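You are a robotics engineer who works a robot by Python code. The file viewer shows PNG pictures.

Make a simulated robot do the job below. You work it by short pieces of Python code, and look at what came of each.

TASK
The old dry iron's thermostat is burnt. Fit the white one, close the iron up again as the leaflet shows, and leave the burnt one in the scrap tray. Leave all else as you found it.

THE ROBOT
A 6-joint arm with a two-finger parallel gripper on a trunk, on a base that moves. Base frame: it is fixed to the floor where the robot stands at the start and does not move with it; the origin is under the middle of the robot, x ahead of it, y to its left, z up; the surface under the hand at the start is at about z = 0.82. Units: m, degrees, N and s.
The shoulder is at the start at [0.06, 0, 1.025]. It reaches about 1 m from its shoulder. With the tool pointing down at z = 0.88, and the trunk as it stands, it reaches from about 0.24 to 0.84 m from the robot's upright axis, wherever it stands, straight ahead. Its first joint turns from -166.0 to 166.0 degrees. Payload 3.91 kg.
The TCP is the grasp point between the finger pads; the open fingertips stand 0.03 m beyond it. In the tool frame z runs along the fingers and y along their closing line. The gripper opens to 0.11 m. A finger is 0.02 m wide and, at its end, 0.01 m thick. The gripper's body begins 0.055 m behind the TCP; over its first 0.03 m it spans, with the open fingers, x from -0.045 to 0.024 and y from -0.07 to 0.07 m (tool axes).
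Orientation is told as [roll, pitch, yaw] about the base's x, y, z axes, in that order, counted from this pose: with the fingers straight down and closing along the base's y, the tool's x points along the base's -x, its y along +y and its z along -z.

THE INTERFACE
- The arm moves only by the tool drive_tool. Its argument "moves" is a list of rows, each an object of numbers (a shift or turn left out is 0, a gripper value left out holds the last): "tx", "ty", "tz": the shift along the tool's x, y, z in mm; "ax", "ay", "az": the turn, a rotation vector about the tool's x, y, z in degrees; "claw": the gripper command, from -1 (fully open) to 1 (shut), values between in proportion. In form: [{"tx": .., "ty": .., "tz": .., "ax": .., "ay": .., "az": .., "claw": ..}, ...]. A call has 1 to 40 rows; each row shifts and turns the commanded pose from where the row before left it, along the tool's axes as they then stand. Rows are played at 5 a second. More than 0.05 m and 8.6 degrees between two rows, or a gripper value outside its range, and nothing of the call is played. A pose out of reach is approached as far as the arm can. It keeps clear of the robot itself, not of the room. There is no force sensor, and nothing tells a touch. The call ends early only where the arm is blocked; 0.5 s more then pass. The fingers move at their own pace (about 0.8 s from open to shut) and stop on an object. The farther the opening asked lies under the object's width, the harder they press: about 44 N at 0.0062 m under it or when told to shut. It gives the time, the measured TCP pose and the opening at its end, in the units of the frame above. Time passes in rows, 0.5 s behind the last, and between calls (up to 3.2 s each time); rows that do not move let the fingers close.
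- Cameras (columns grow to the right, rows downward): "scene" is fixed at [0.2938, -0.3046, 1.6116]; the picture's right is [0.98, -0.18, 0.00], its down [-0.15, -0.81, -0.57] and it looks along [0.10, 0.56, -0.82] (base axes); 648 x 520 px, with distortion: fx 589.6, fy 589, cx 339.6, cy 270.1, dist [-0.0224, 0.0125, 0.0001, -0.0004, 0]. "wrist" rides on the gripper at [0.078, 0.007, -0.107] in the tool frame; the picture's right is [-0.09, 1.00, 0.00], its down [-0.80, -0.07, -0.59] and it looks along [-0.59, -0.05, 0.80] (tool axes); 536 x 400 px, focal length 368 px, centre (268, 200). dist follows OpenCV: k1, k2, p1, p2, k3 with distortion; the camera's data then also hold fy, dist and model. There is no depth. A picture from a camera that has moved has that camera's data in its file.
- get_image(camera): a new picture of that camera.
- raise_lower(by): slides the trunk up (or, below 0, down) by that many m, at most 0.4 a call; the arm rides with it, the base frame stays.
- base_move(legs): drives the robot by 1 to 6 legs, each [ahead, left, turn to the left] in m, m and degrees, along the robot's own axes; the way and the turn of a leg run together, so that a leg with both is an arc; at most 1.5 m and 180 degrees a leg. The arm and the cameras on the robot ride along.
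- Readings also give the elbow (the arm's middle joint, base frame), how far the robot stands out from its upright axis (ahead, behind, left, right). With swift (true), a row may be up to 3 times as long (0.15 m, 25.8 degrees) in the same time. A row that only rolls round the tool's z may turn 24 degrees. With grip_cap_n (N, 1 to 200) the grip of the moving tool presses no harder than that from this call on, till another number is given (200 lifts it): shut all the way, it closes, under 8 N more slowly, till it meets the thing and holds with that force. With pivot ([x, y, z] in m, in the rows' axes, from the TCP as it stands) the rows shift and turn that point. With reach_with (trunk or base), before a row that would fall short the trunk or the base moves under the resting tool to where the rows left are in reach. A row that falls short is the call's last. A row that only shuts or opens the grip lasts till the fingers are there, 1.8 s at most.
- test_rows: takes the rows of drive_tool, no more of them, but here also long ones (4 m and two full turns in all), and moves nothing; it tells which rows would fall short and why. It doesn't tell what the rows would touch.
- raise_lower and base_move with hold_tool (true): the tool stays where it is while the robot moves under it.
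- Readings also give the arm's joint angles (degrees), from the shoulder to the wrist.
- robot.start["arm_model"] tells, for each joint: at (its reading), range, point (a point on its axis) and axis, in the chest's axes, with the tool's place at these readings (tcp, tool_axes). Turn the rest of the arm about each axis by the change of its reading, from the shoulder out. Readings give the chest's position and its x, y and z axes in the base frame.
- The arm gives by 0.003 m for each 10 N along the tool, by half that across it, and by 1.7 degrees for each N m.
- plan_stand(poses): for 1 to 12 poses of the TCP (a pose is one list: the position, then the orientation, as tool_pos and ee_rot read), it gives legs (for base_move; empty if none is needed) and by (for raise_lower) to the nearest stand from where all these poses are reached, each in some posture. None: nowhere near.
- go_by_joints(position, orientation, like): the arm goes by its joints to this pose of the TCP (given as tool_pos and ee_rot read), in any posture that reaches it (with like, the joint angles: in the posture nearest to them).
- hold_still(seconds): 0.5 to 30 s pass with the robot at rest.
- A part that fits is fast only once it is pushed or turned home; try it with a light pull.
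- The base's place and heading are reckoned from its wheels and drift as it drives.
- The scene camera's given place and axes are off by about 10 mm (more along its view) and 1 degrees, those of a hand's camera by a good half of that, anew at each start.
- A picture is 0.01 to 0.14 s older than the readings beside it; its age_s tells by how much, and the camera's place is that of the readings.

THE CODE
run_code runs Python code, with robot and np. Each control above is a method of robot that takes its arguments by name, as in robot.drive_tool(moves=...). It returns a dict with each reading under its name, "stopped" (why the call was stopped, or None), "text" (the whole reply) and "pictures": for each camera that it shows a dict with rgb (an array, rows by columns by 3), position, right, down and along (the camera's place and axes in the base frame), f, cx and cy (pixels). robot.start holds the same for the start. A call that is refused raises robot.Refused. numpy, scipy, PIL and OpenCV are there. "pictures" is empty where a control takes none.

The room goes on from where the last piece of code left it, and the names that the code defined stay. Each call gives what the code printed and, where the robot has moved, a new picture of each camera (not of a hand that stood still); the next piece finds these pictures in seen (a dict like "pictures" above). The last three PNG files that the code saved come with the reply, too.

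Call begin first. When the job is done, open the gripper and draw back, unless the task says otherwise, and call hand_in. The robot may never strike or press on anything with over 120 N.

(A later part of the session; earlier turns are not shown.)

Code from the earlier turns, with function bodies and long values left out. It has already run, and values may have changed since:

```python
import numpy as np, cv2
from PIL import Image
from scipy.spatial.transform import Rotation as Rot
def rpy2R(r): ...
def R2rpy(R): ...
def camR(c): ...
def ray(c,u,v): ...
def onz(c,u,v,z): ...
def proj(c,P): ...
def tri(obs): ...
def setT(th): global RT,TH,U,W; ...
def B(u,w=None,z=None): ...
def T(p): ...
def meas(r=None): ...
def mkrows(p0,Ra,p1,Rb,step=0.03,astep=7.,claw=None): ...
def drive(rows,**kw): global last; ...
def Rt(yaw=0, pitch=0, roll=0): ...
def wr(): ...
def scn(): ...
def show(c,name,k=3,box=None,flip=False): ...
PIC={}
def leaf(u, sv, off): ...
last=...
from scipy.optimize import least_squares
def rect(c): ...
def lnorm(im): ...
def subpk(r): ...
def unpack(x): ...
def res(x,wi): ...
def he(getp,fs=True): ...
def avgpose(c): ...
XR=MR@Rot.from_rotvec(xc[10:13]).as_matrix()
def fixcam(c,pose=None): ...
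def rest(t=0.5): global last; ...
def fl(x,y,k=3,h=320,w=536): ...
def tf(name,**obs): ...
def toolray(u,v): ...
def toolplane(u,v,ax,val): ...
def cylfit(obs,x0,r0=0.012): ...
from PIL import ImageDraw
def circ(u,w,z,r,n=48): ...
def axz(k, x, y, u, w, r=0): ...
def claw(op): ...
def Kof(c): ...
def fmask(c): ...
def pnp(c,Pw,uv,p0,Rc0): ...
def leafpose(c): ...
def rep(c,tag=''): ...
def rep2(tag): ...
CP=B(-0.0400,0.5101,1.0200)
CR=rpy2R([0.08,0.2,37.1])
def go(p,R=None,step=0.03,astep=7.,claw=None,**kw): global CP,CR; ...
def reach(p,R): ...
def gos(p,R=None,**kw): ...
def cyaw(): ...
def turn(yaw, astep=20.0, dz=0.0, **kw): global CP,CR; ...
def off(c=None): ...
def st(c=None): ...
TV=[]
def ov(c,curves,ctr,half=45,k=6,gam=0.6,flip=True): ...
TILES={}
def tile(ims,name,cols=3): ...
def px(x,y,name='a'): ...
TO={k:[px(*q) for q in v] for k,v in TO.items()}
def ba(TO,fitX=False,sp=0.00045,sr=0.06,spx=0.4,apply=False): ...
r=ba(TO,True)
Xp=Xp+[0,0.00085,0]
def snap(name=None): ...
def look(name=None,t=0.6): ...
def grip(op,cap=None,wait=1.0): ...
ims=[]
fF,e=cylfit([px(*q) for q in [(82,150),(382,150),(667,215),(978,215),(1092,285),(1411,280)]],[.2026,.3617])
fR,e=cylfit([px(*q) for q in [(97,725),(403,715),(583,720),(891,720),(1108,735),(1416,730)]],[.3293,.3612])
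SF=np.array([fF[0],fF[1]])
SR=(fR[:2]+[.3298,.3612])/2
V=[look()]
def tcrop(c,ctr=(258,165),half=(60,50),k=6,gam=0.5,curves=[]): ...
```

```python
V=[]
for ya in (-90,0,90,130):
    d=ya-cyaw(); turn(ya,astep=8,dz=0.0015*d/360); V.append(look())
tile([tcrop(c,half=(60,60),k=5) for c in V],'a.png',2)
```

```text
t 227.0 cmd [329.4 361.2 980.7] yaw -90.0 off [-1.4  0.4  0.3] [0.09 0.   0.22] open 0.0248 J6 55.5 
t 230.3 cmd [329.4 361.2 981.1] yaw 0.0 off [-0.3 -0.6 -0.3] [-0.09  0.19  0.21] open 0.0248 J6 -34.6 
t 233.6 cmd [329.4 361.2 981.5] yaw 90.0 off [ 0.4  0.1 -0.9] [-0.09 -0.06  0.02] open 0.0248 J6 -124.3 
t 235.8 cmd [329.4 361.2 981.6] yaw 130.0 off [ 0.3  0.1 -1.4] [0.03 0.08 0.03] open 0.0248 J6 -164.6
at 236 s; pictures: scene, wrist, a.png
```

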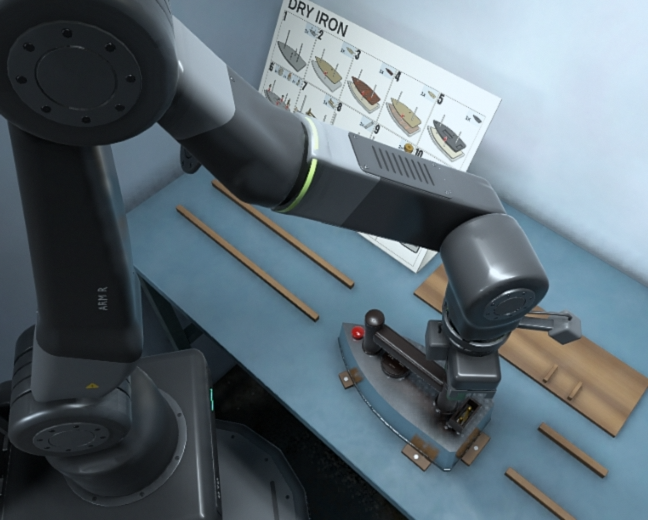

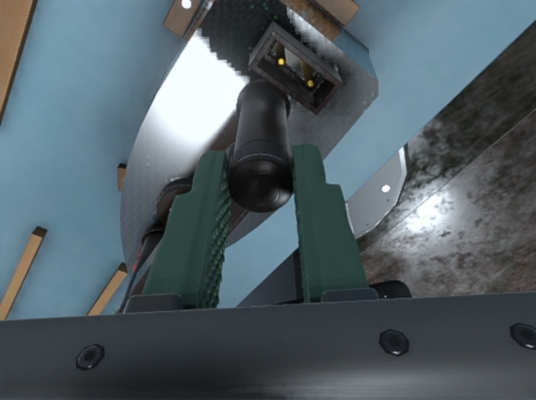

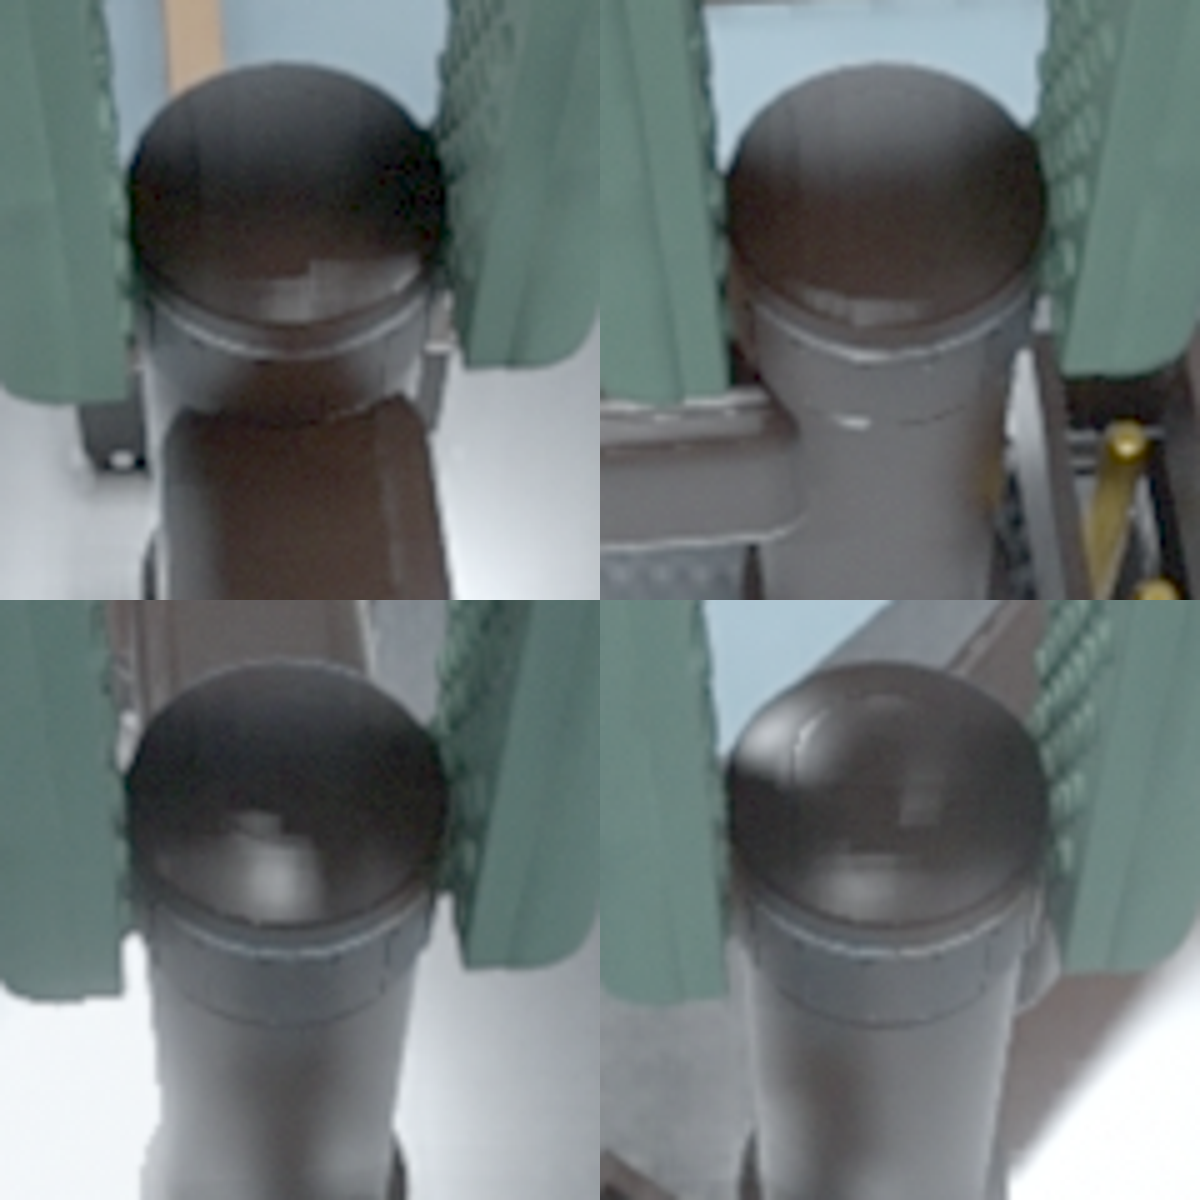

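```python
def dz(d,step=0.003,**kw): return go(CP+[0,0,d],step=step,**kw)
a0=V[-1]; dz(0.002); a1=look(); dz(-0.002); a2=look()
tile([tcrop(c,ctr=(262,130),half=(60,90),k=4) for c in (a0,a1,a2)],'a.png',3)
def flow(a,b,box):
    x0,y0,x1,y1=box; A=cv2.cvtColor(a['rgb'],cv2.COLOR_RGB2GRAY); Bb=cv2.cvtColor(b['rgb'],cv2.COLOR_RGB2GRAY); S=14
    X0,Y0=max(0,x0-S),max(0,y0-S)
    q=subpk(cv2.matchTemplate(Bb[Y0:y1+S,X0:x1+S],A[y0:y1,x0:x1],cv2.TM_CCOEFF_NORMED))
    return None if q is None else np.round([q[0]+X0-x0,q[1]+Y0-y0,q[2]],2)
for b in (a1,a2): print('shroud',flow(a0,b,(265,30,340,100)),'cap',flow(a0,b,(235,150,290,215)),'block',flow(a0,b,(160,15,200,45)))
```

```text
t 236.7 cmd [329.4 361.2 983.6] yaw 130.0 off [ 0.2  0.3 -2.7] [-0.01  0.26  0.01] open 0.0248 J6 -164.7 
t 237.7 cmd [329.4 361.2 981.6] yaw 130.0 off [ 0.2  0.5 -0.6] [-0.05  0.15 -0.06] open 0.0248 J6 -164.5 
shroud [ 0.29 -0.38  0.96] cap [-0.05 -0.02  1.  ] block [ 0.31 -0.53  0.99]
shroud [ 0.01 -0.19  0.98] cap [-0.03 -0.    1.  ] block [ 0.04 -0.61  0.99]
at 238 s; pictures: scene, wrist, a.png
```

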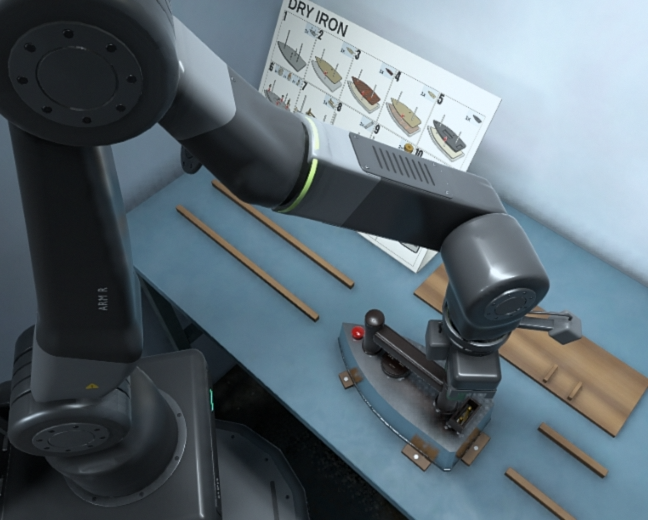

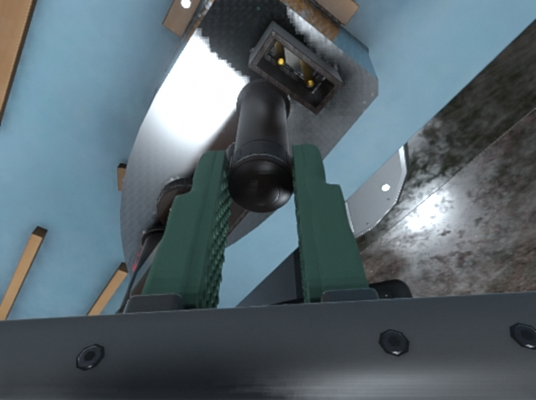

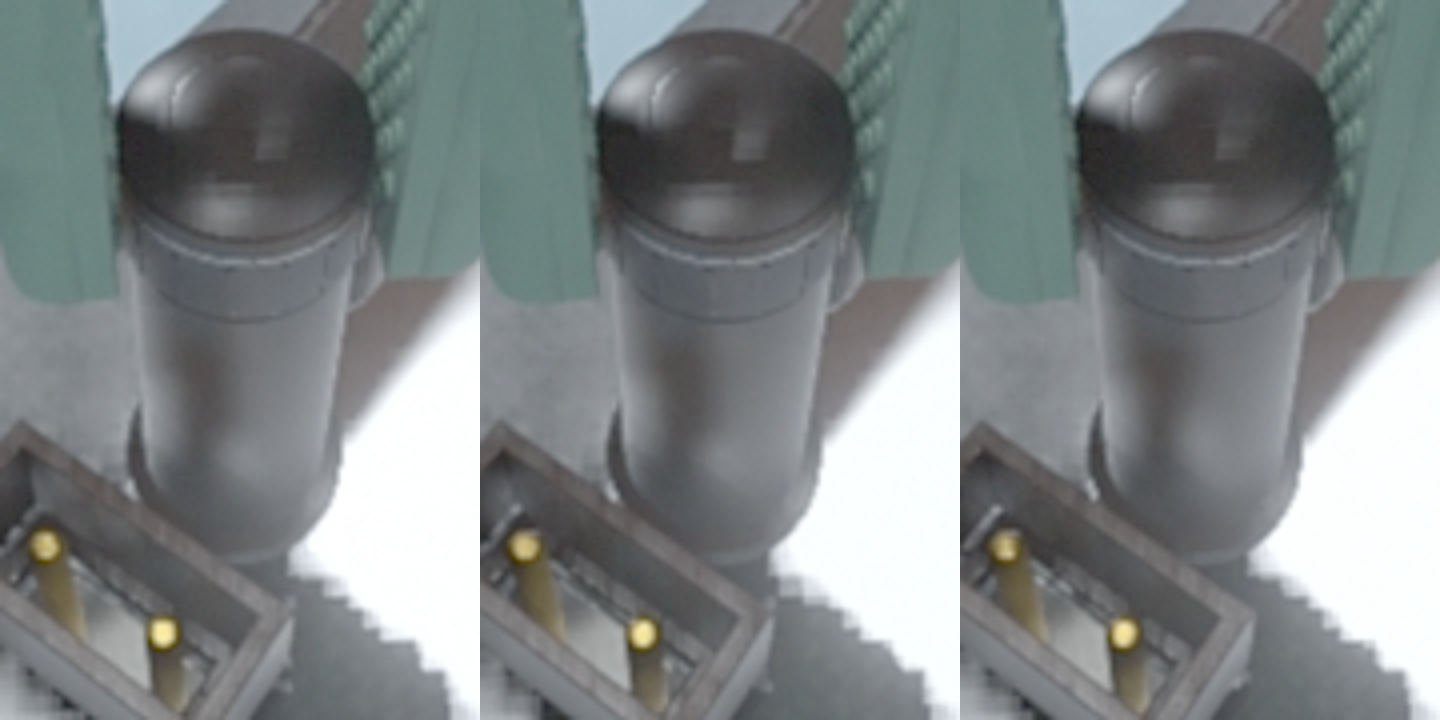

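```python
def pulltest(d=0.0025):
    a0=look(); dz(d); a1=look(); 
    print('  pull: dz',round((a1['p'][2]-a0['p'][2])*1000,1),'of',d*1000); return a0,a1
def stroke(S,z,y0,y1,rise,cap=30,opn=0.04,astep=8):
    grip(opn,wait=0.6); gos(B(*S,z)); turn(y0); rest(0.5); o=grip(0,cap,0.6); print('  grip',o); a=look(); turn(y1,astep=astep,dz=rise); return a
a=stroke(SR,0.9813,-190,130,0.001)
a0,a1=pulltest(); dz(-0.0025)
tile([tcrop(c,ctr=(262,140),half=(60,80),k=4) for c in (a,a0,a1)],'a.png',3)
```

```text
grip 0.0251
t 246.0 cmd [329.4 361.2 981.3] yaw -190.0 off [-0.4  1.2 -0.7] [ 0.06 -0.07  0.04] open 0.0251 J6 155.8 
t 255.0 cmd [329.4 361.2 982.3] yaw 130.0 off [ 0.6  1.  -1.6] [ 0.29 -0.08  0.36] open 0.0251 J6 -164.8 
t 255.9 cmd [329.4 361.2 984.8] yaw 130.0 off [ 0.3  0.7 -3.6] [0.29 0.   0.2 ] open 0.0251 J6 -164.5 
  pull: dz 0.6 of 2.5
at 256 s; pictures: scene, wrist, a.png
```

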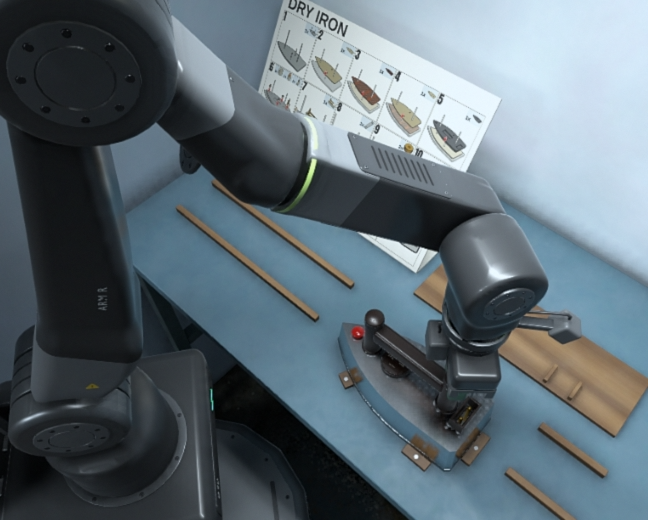

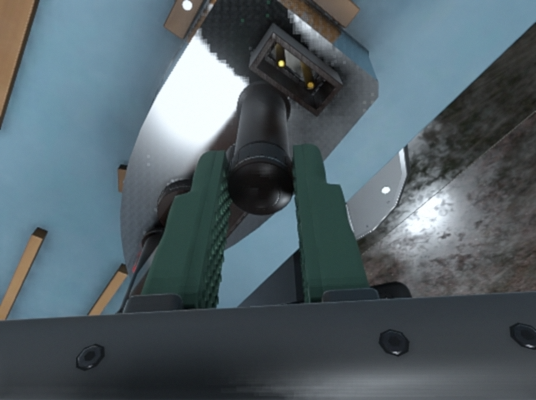

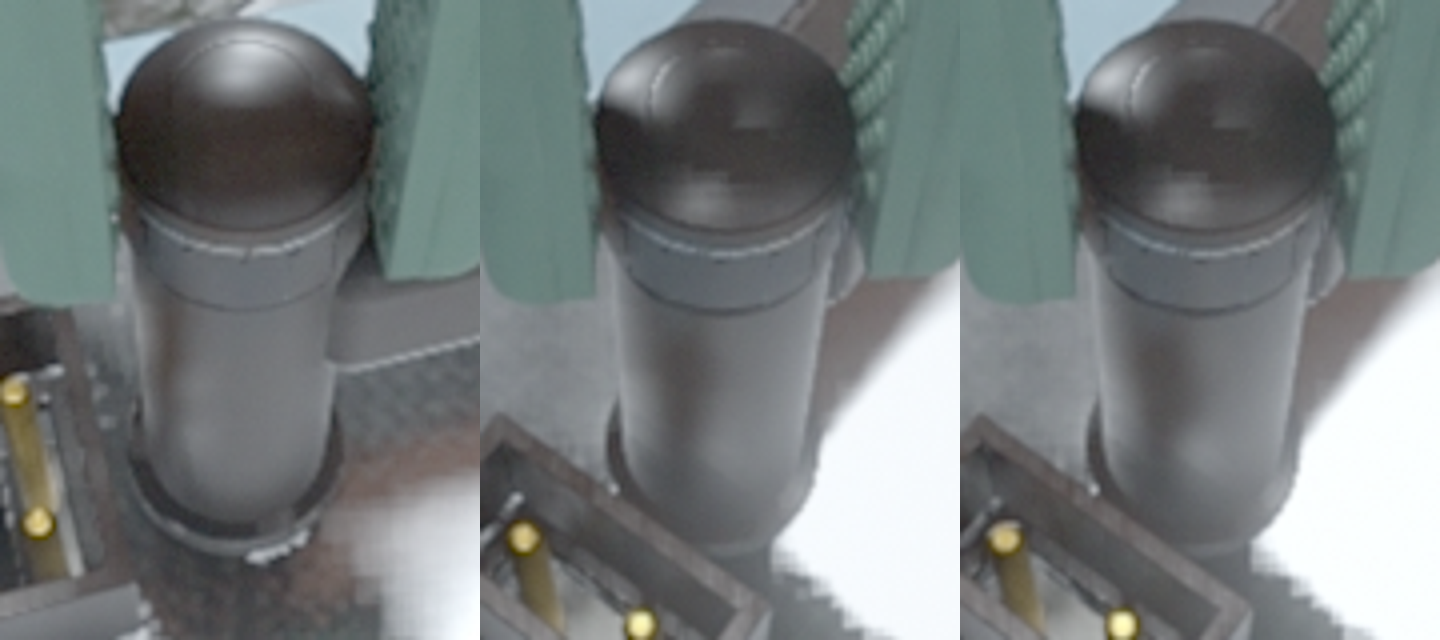

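```python
NR=2; ims=[]
for k in range(2):
    a=stroke(SR,0.9805+0.0008*NR,-190,130,0.001); NR+=1
    a0,a1=pulltest(); f=flow(a0,a1,(265,30,340,100)); print(NR,f)
    ims+=[tcrop(c,ctr=(262,140),half=(60,80),k=4) for c in (a,a0,a1)]
    if f is None or f[1]>1.0: print('free?'); break
    dz(-0.0025)
tile(ims,'a.png',3)
```

```text
grip 0.0248
t 265.3 cmd [329.4 361.2 982.1] yaw -190.0 off [-0.1  2.  -3.4] [0.23 0.08 0.23] open 0.0248 J6 155.2 
t 274.4 cmd [329.4 361.2 983.1] yaw 130.0 off [ 1.2  0.1 -3.3] [0.28 0.17 0.37] open 0.0247 J6 -165.0 
t 275.4 cmd [329.4 361.2 985.6] yaw 130.0 off [ 1.2  0.  -5.8] [0.3  0.16 0.38] open 0.0247 J6 -164.9 
  pull: dz -0.0 of 2.5
3 [-0.01  0.06  0.99]
  grip 0.0246
t 285.1 cmd [329.4 361.2 982.9] yaw -190.0 off [ 0.3  1.8 -2.4] [0.39 0.04 0.15] open 0.0246 J6 155.5 
t 294.1 cmd [329.4 361.2 983.9] yaw 130.0 off [-0.1  1.  -3. ] [ 0.04 -0.19  0.29] open 0.0246 J6 -164.4 
t 295.1 cmd [329.4 361.2 986.4] yaw 130.0 off [-0.2  0.9 -5.5] [ 0.04 -0.19  0.29] open 0.0246 J6 -164.3 
  pull: dz 0.1 of 2.5
4 [ 0.02 -0.04  1.  ]
at 296 s; pictures: scene, wrist, a.png
```

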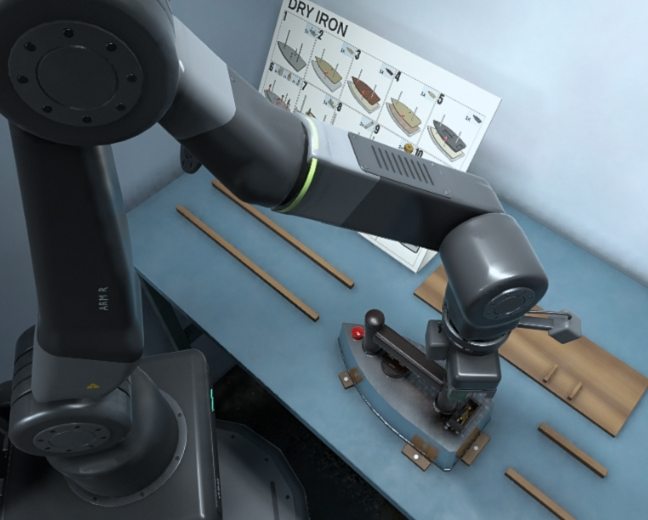

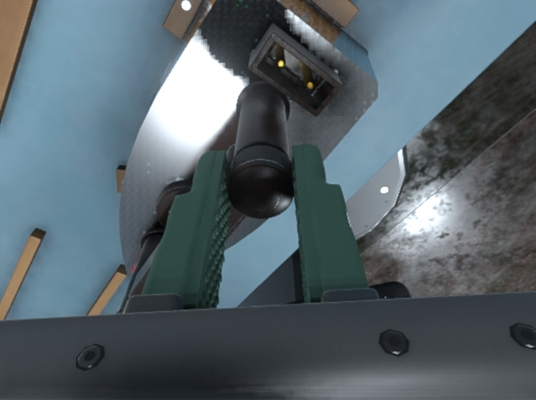

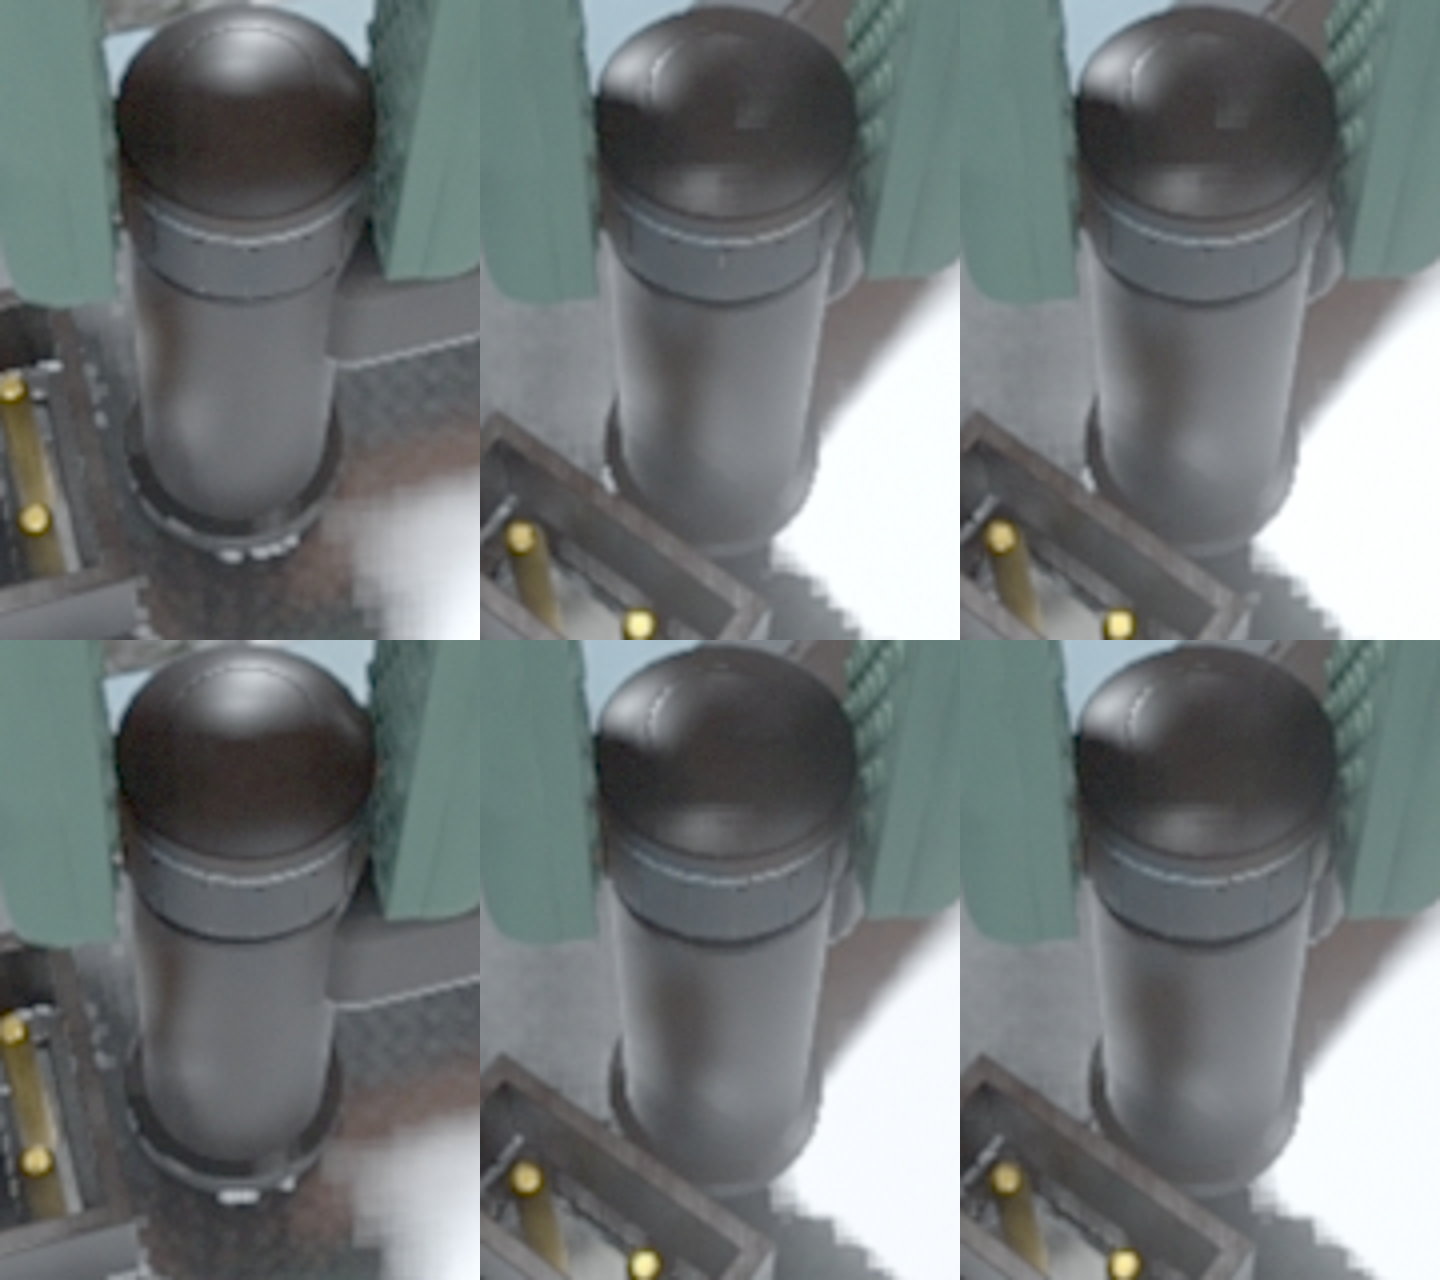

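```python
dz(-0.002)
def sync(n=4,d=1.5,rot=True):
    # in free air: average the readings over small up-down moves and correct the kept command pose
    global CP,CR
    P=[];Rr=[]
    for i in range(n):
        if i: drive([dict(tz=-d),dict(tz=d)])
        rest(0.6); c=snap(); P.append(c['p']); Rr.append(c['R'])
    p=np.mean(P,0); R=Rot.from_matrix(Rr).mean().as_matrix()
    print('  sync',np.round(T(p-CP)*1000,1),'sd',np.round(T(np.array(P)).std(0)*1000,1),np.round(T(Rot.from_matrix(R@CR.T).as_rotvec(degrees=True)),2))
    CP=p
    if rot: CR=Rot.from_matrix([CR,R]).mean().as_matrix()
grip(0.04); sync()
ims=[]
for k in range(2):
    a=stroke(SR,0.9805+0.0006*NR,-190,130,0.0007); NR+=1
    a0,a1=pulltest(0.002); f=flow(a0,a1,(265,30,340,100)); print(NR,f)
    ims+=[tcrop(c,ctr=(262,140),half=(60,80),k=4) for c in (a,a0,a1)]
    if f is None or f[1]>0.9: print('free?'); break
    dz(-0.002)
tile(ims,'a.png',3)
```

```text
sync [ 0.1  0.2 -3.9] sd [0.3 0.5 0.2] [ 0.02 -0.2   0.23]
  grip 0.0249
t 311.4 cmd [329.4 361.2 982.9] yaw -190.0 off [ 0.2  0.4 -0.2] [ 0.14  0.11 -0.15] open 0.0249 J6 155.8 
t 320.9 cmd [329.4 361.2 983.6] yaw 130.0 off [ 0.1  0.6 -0.4] [ 0.03  0.22 -0.53] open 0.0249 J6 -163.8 
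t 321.9 cmd [329.4 361.2 985.6] yaw 130.0 off [ 0.2 -0.7 -0.7] [ 0.01  0.13 -0.55] open 0.0249 J6 -163.9 
  pull: dz 1.7 of 2.0
5 [-1.44 -0.81  0.96]
  grip 0.0246
t 331.3 cmd [329.4 361.2 983.5] yaw -190.0 off [-1.2  1.  -1.6] [ 0.03  0.03 -0.06] open 0.0246 J6 156.0 
t 341.1 cmd [329.4 361.2 984.2] yaw 130.0 off [ 0.5  0.8 -1.5] [ 0.03  0.13 -0.1 ] open 0.0246 J6 -164.2 
t 342.0 cmd [329.4 361.2 986.2] yaw 130.0 off [ 0.7  0.6 -2.9] [ 0.03  0.19 -0.26] open 0.0246 J6 -164.2 
  pull: dz 0.6 of 2.0
6 [-0.06 -0.07  0.98]
at 342 s; pictures: scene, wrist, a.png
```

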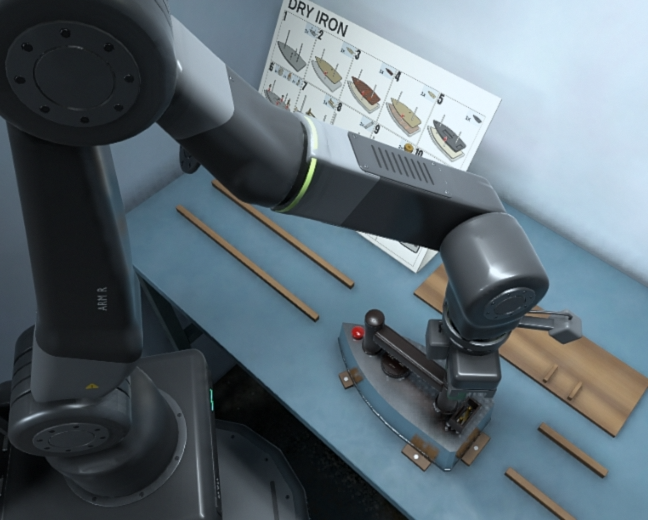

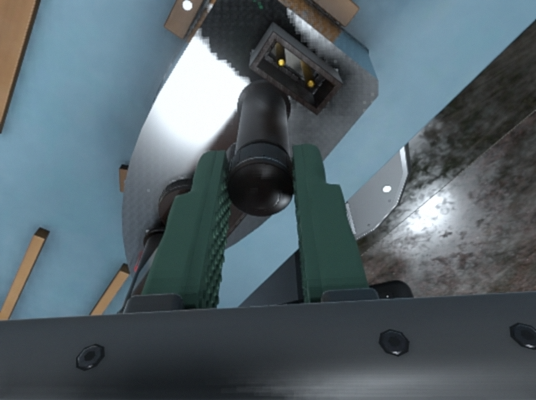

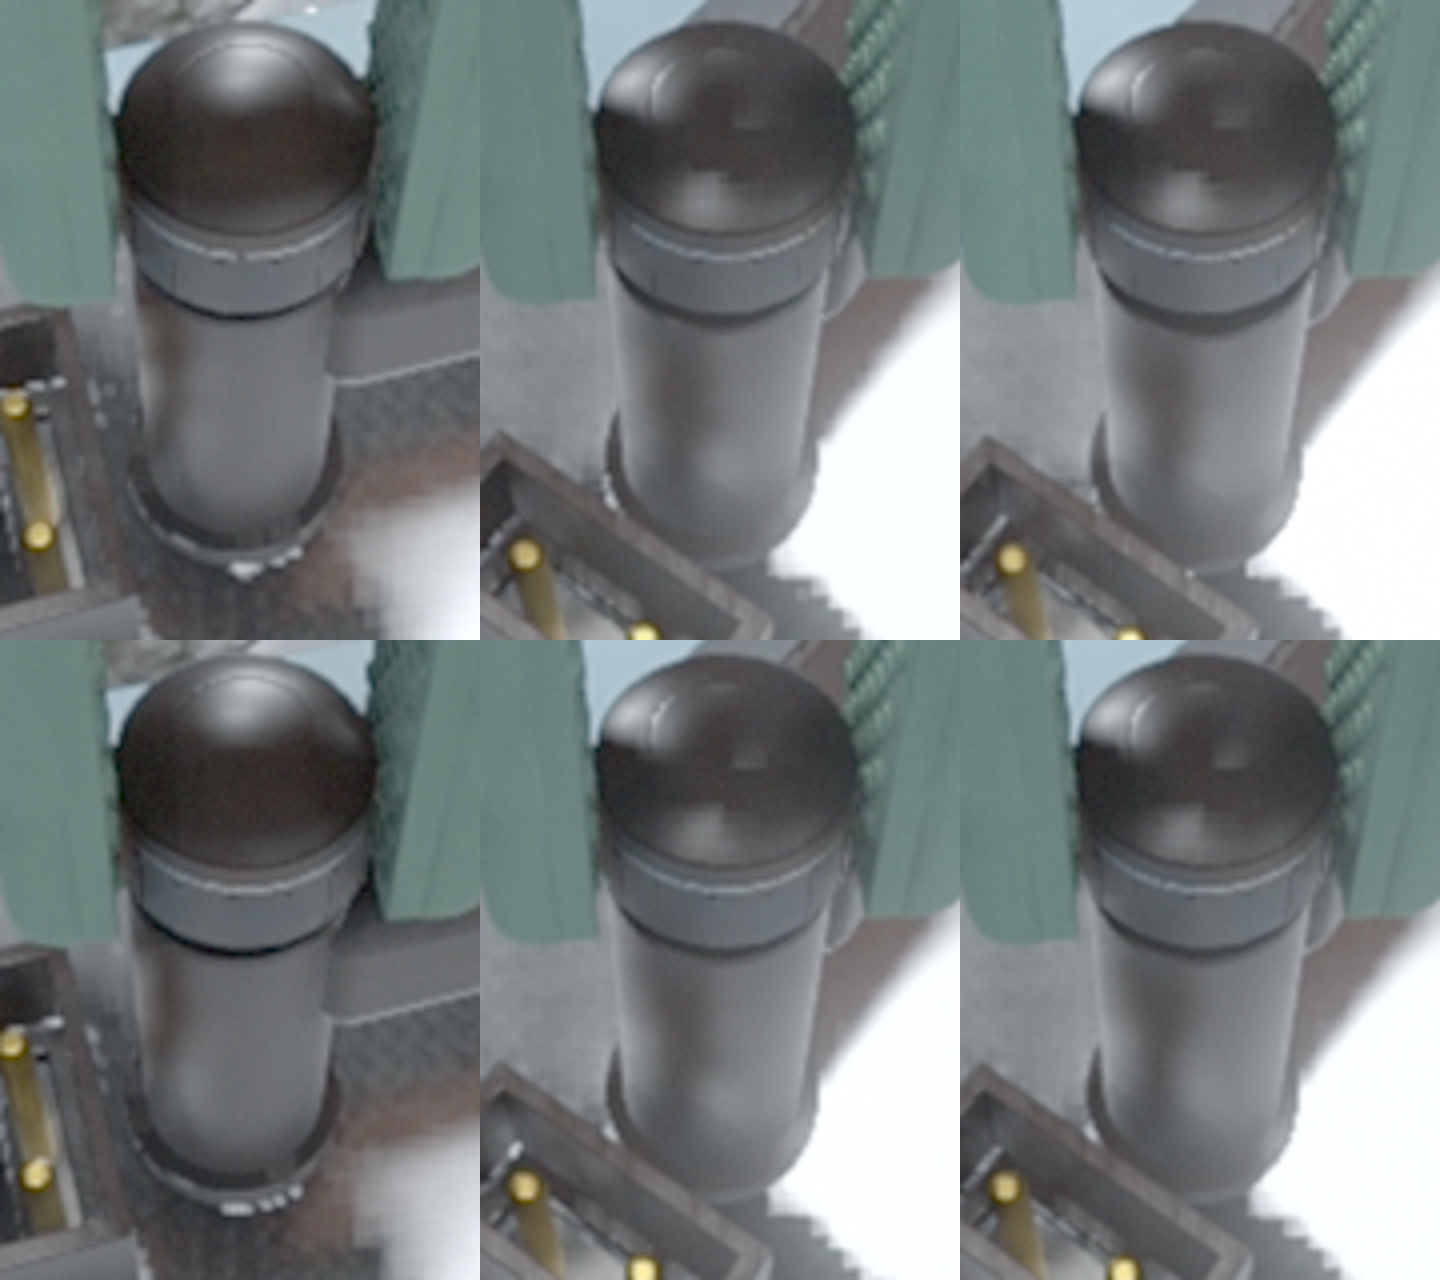

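```python
grip(0.04); sync(3)
grip(0.04,wait=0.5); gos(B(*SR,0.983)); turn(-190); rest(); print(grip(0,30)); V=[look()]
turn(-100,dz=0.002); V.append(look())
turn(0,dz=0.002); V.append(look())
tile([tcrop(c,ctr=(262,140),half=(60,80),k=4) for c in V],'a.png',3)
```

```text
sync [-0.6  1.2 -2.8] sd [0.1 0.2 0.2] [ 0.11  0.12 -0.16]
0.0244
t 356.3 cmd [329.4 361.2 983. ] yaw -190.0 off [ 1.  -0.7  1.1] [ 0.07  0.34 -0.47] open 0.0244 J6 155.6 
t 359.7 cmd [329.4 361.2 985. ] yaw -100.0 off [ 1.8 -0.   1.7] [ 0.04  0.12 -0.13] open 0.0244 J6 65.5 
t 363.2 cmd [329.4 361.2 987. ] yaw 0.0 off [ 0.2 -0.8  1.2] [ 0.24  0.24 -0.34] open 0.0244 J6 -34.5
at 363 s; pictures: scene, wrist, a.png
```

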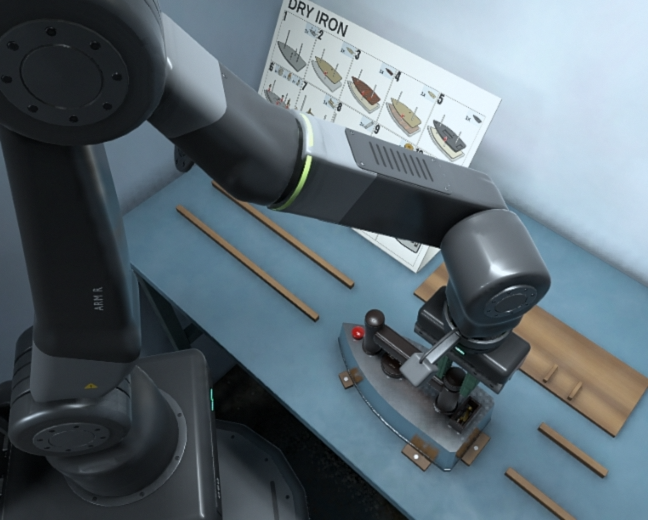

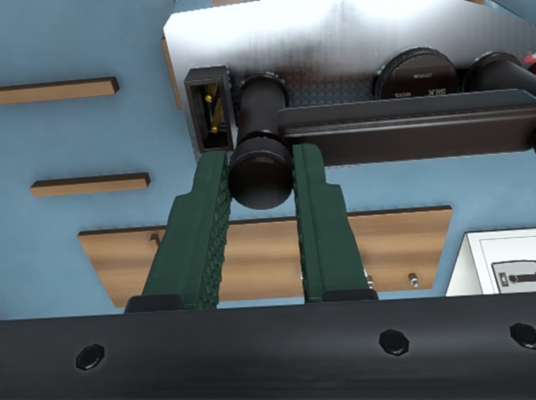

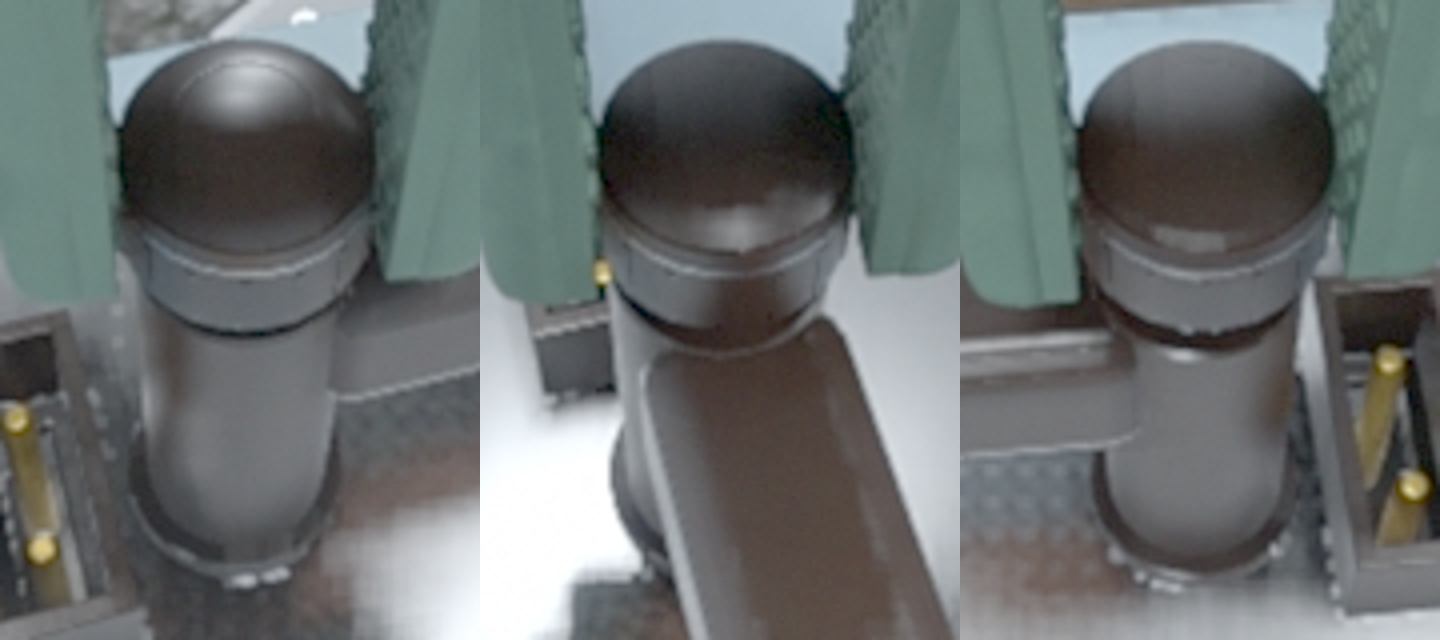

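```python
dz(0.008,step=0.002); V=[look()]; dz(0.022,step=0.005); V.append(look('capR_up'))
gos(CP+B(0,0.02,0)); V.append(look('capR_up2'))
tile([tcrop(c,ctr=(262,125),half=(60,100),k=4) for c in V],'a.png',3)
```

```text
t 364.8 cmd [329.4 361.2 995. ] yaw 0.0 off [ 1.  -1.5  2.2] [-0.01  0.25 -0.69] open 0.0244 J6 -34.1 
t 366.8 cmd [ 329.4  361.2 1017. ] yaw 0.0 off [ 0.3 -1.6  2.3] [-0.04  0.27 -0.68] open 0.0244 J6 -34.1 
t 368.1 cmd [ 329.4  381.2 1017. ] yaw 0.0 off [ 0.5 -1.1  2.5] [-0.05  0.24 -0.71] open 0.0244 J6 -32.5
at 368 s; pictures: scene, wrist, a.png
```

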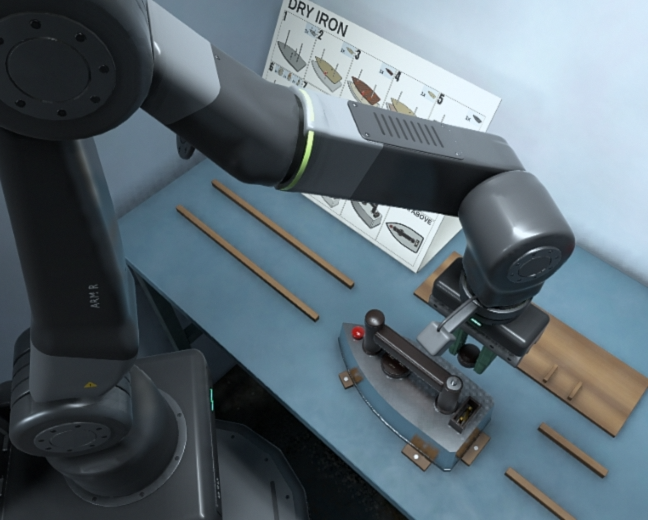

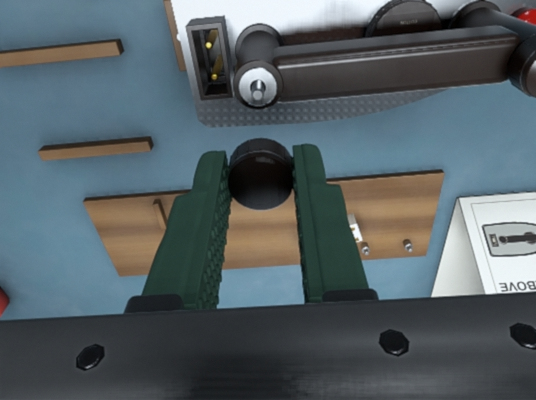

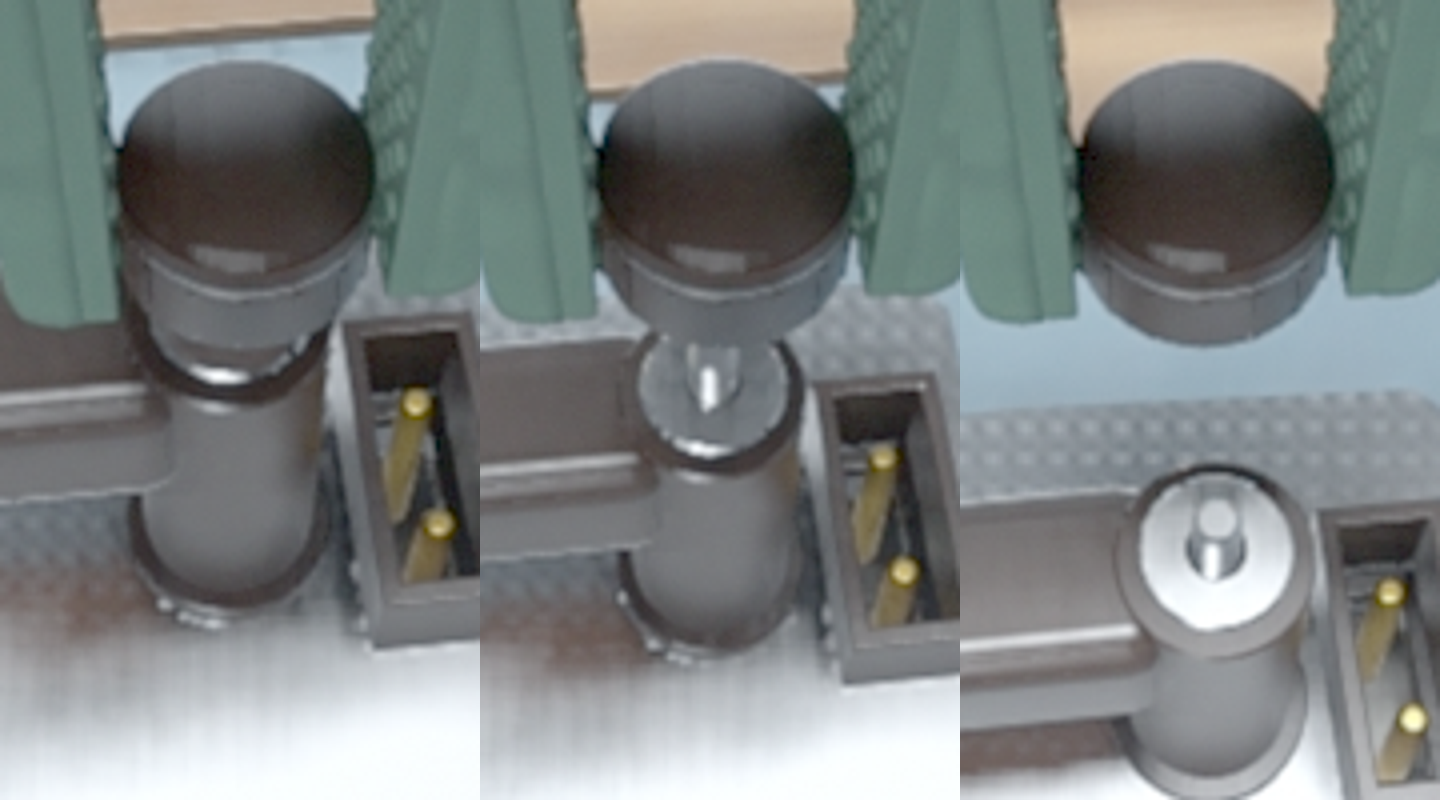

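```python
PIC['capR_held']=V[-1]
gos(B(0.495,0.585,1.0)); gos(B(0.495,0.585,0.875)); sync(3); gos(B(0.495,0.585,0.868),Rt(0,0)); V=[look()]
gos(B(0.495,0.585,0.8590),step=0.002); V.append(look())
grip(0.045); V.append(look()); dz(0.04,step=0.01); V.append(look('capR_board'))
tile([tcrop(c,ctr=(262,140),half=(70,70),k=4,gam=0.8) for c in V],'a.png',2)
```

```text
sync [ 1.9 -3.8  3.1] sd [0.8 0.8 0.3] [ 0.03  0.27 -0.68]
t 376.3 cmd [495. 585. 868.] yaw -0.0 off [-0.8  1.9 -0.1] [ 0.19 -0.04 -0.15] open 0.0244 J6 -35.0 
t 378.0 cmd [495. 585. 859.] yaw -0.0 off [0.7 1.4 0.7] [ 0.21 -0.09 -0.15] open 0.0248 J6 -35.1 
t 380.4 cmd [495. 585. 859.] yaw -0.0 off [ 0.7  0.8 -1.3] [ 0.21 -0.09 -0.18] open 0.0446 J6 -35.1 
t 382.3 cmd [495. 585. 899.] yaw -0.0 off [1.5 1.5 0.9] [ 0.14 -0.1  -0.16] open 0.0446 J6 -35.1
at 382 s; pictures: scene, wrist, a.png
```

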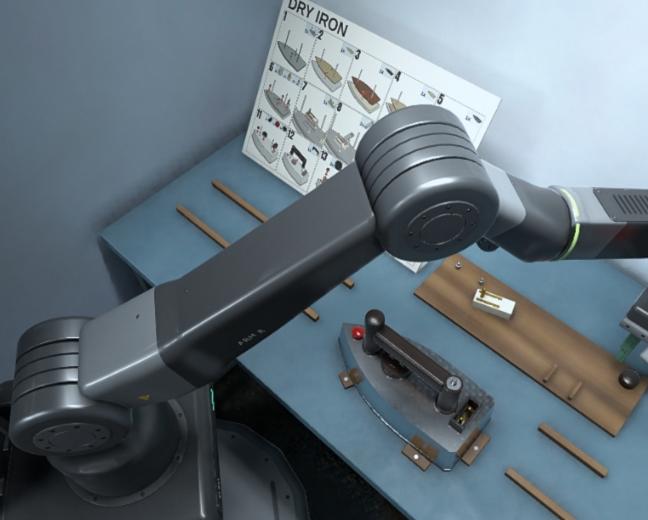

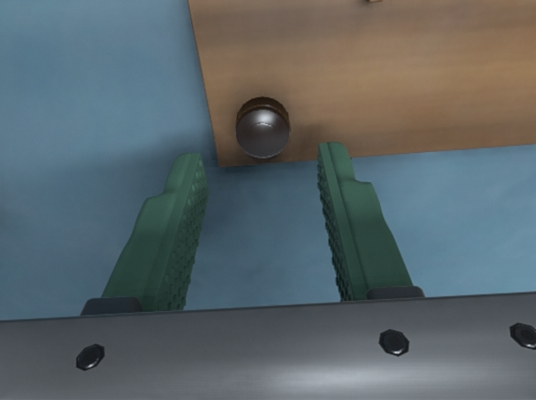

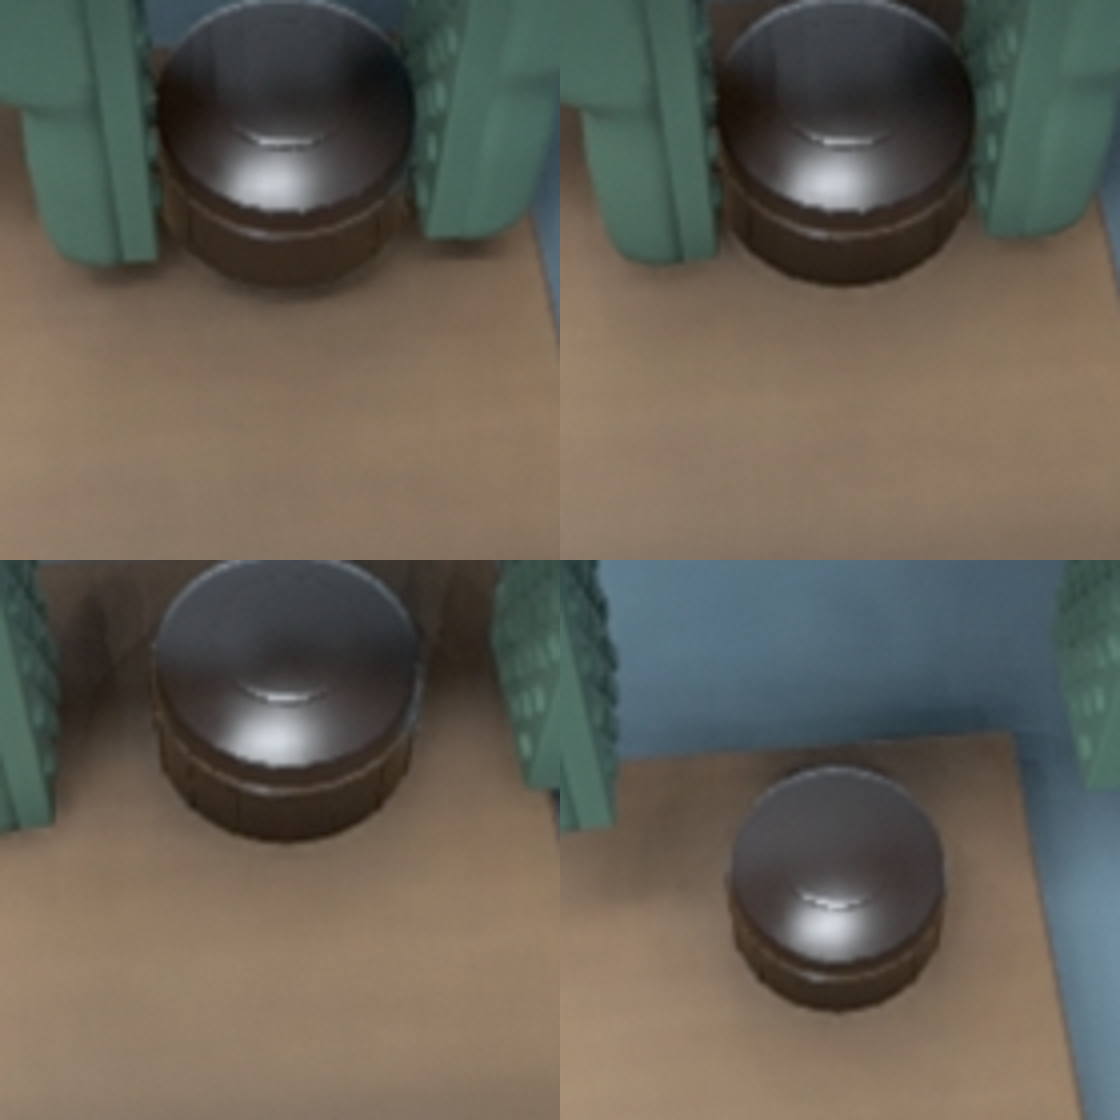

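```python
gos(B(0.46,0.55,1.01)); gos(B(*SF,1.01)); gos(B(*SF,0.995)); sync(3); gos(B(*SF,0.992),Rt(0,0)); V=[look()]
ims=[ov(V[0],[circ(*SF,.950,.0128),circ(*SF,.961,.0128)],B(*SF,.955),(60,80),4)]
a=stroke(SF,0.9805,-175,145,0.0006); b=look(); NF=1
ims+=[tcrop(c,ctr=(262,140),half=(60,80),k=4) for c in (a,b)]
tile(ims,'a.png',3)
```

```text
sync [-0.2  0.9 -1.7] sd [0.1 0.6 0.3] [ 0.24 -0.09 -0.17]
t 392.0 cmd [202.5 361.7 992. ] yaw -0.0 off [ 0.   0.9 -0.3] [ 0.19 -0.1  -0.2 ] open 0.0446 J6 -17.2 
  grip 0.0251
t 398.7 cmd [202.5 361.7 980.5] yaw -175.0 off [ 0.9  2.5 -0.5] [-0.12  0.12 -0.12] open 0.0251 J6 157.7 
t 407.7 cmd [202.5 361.7 981.1] yaw 145.0 off [ 2.   1.2 -0.3] [ 0.02 -0.36  0.22] open 0.0245 J6 -162.0
at 408 s; pictures: scene, wrist, a.png
```

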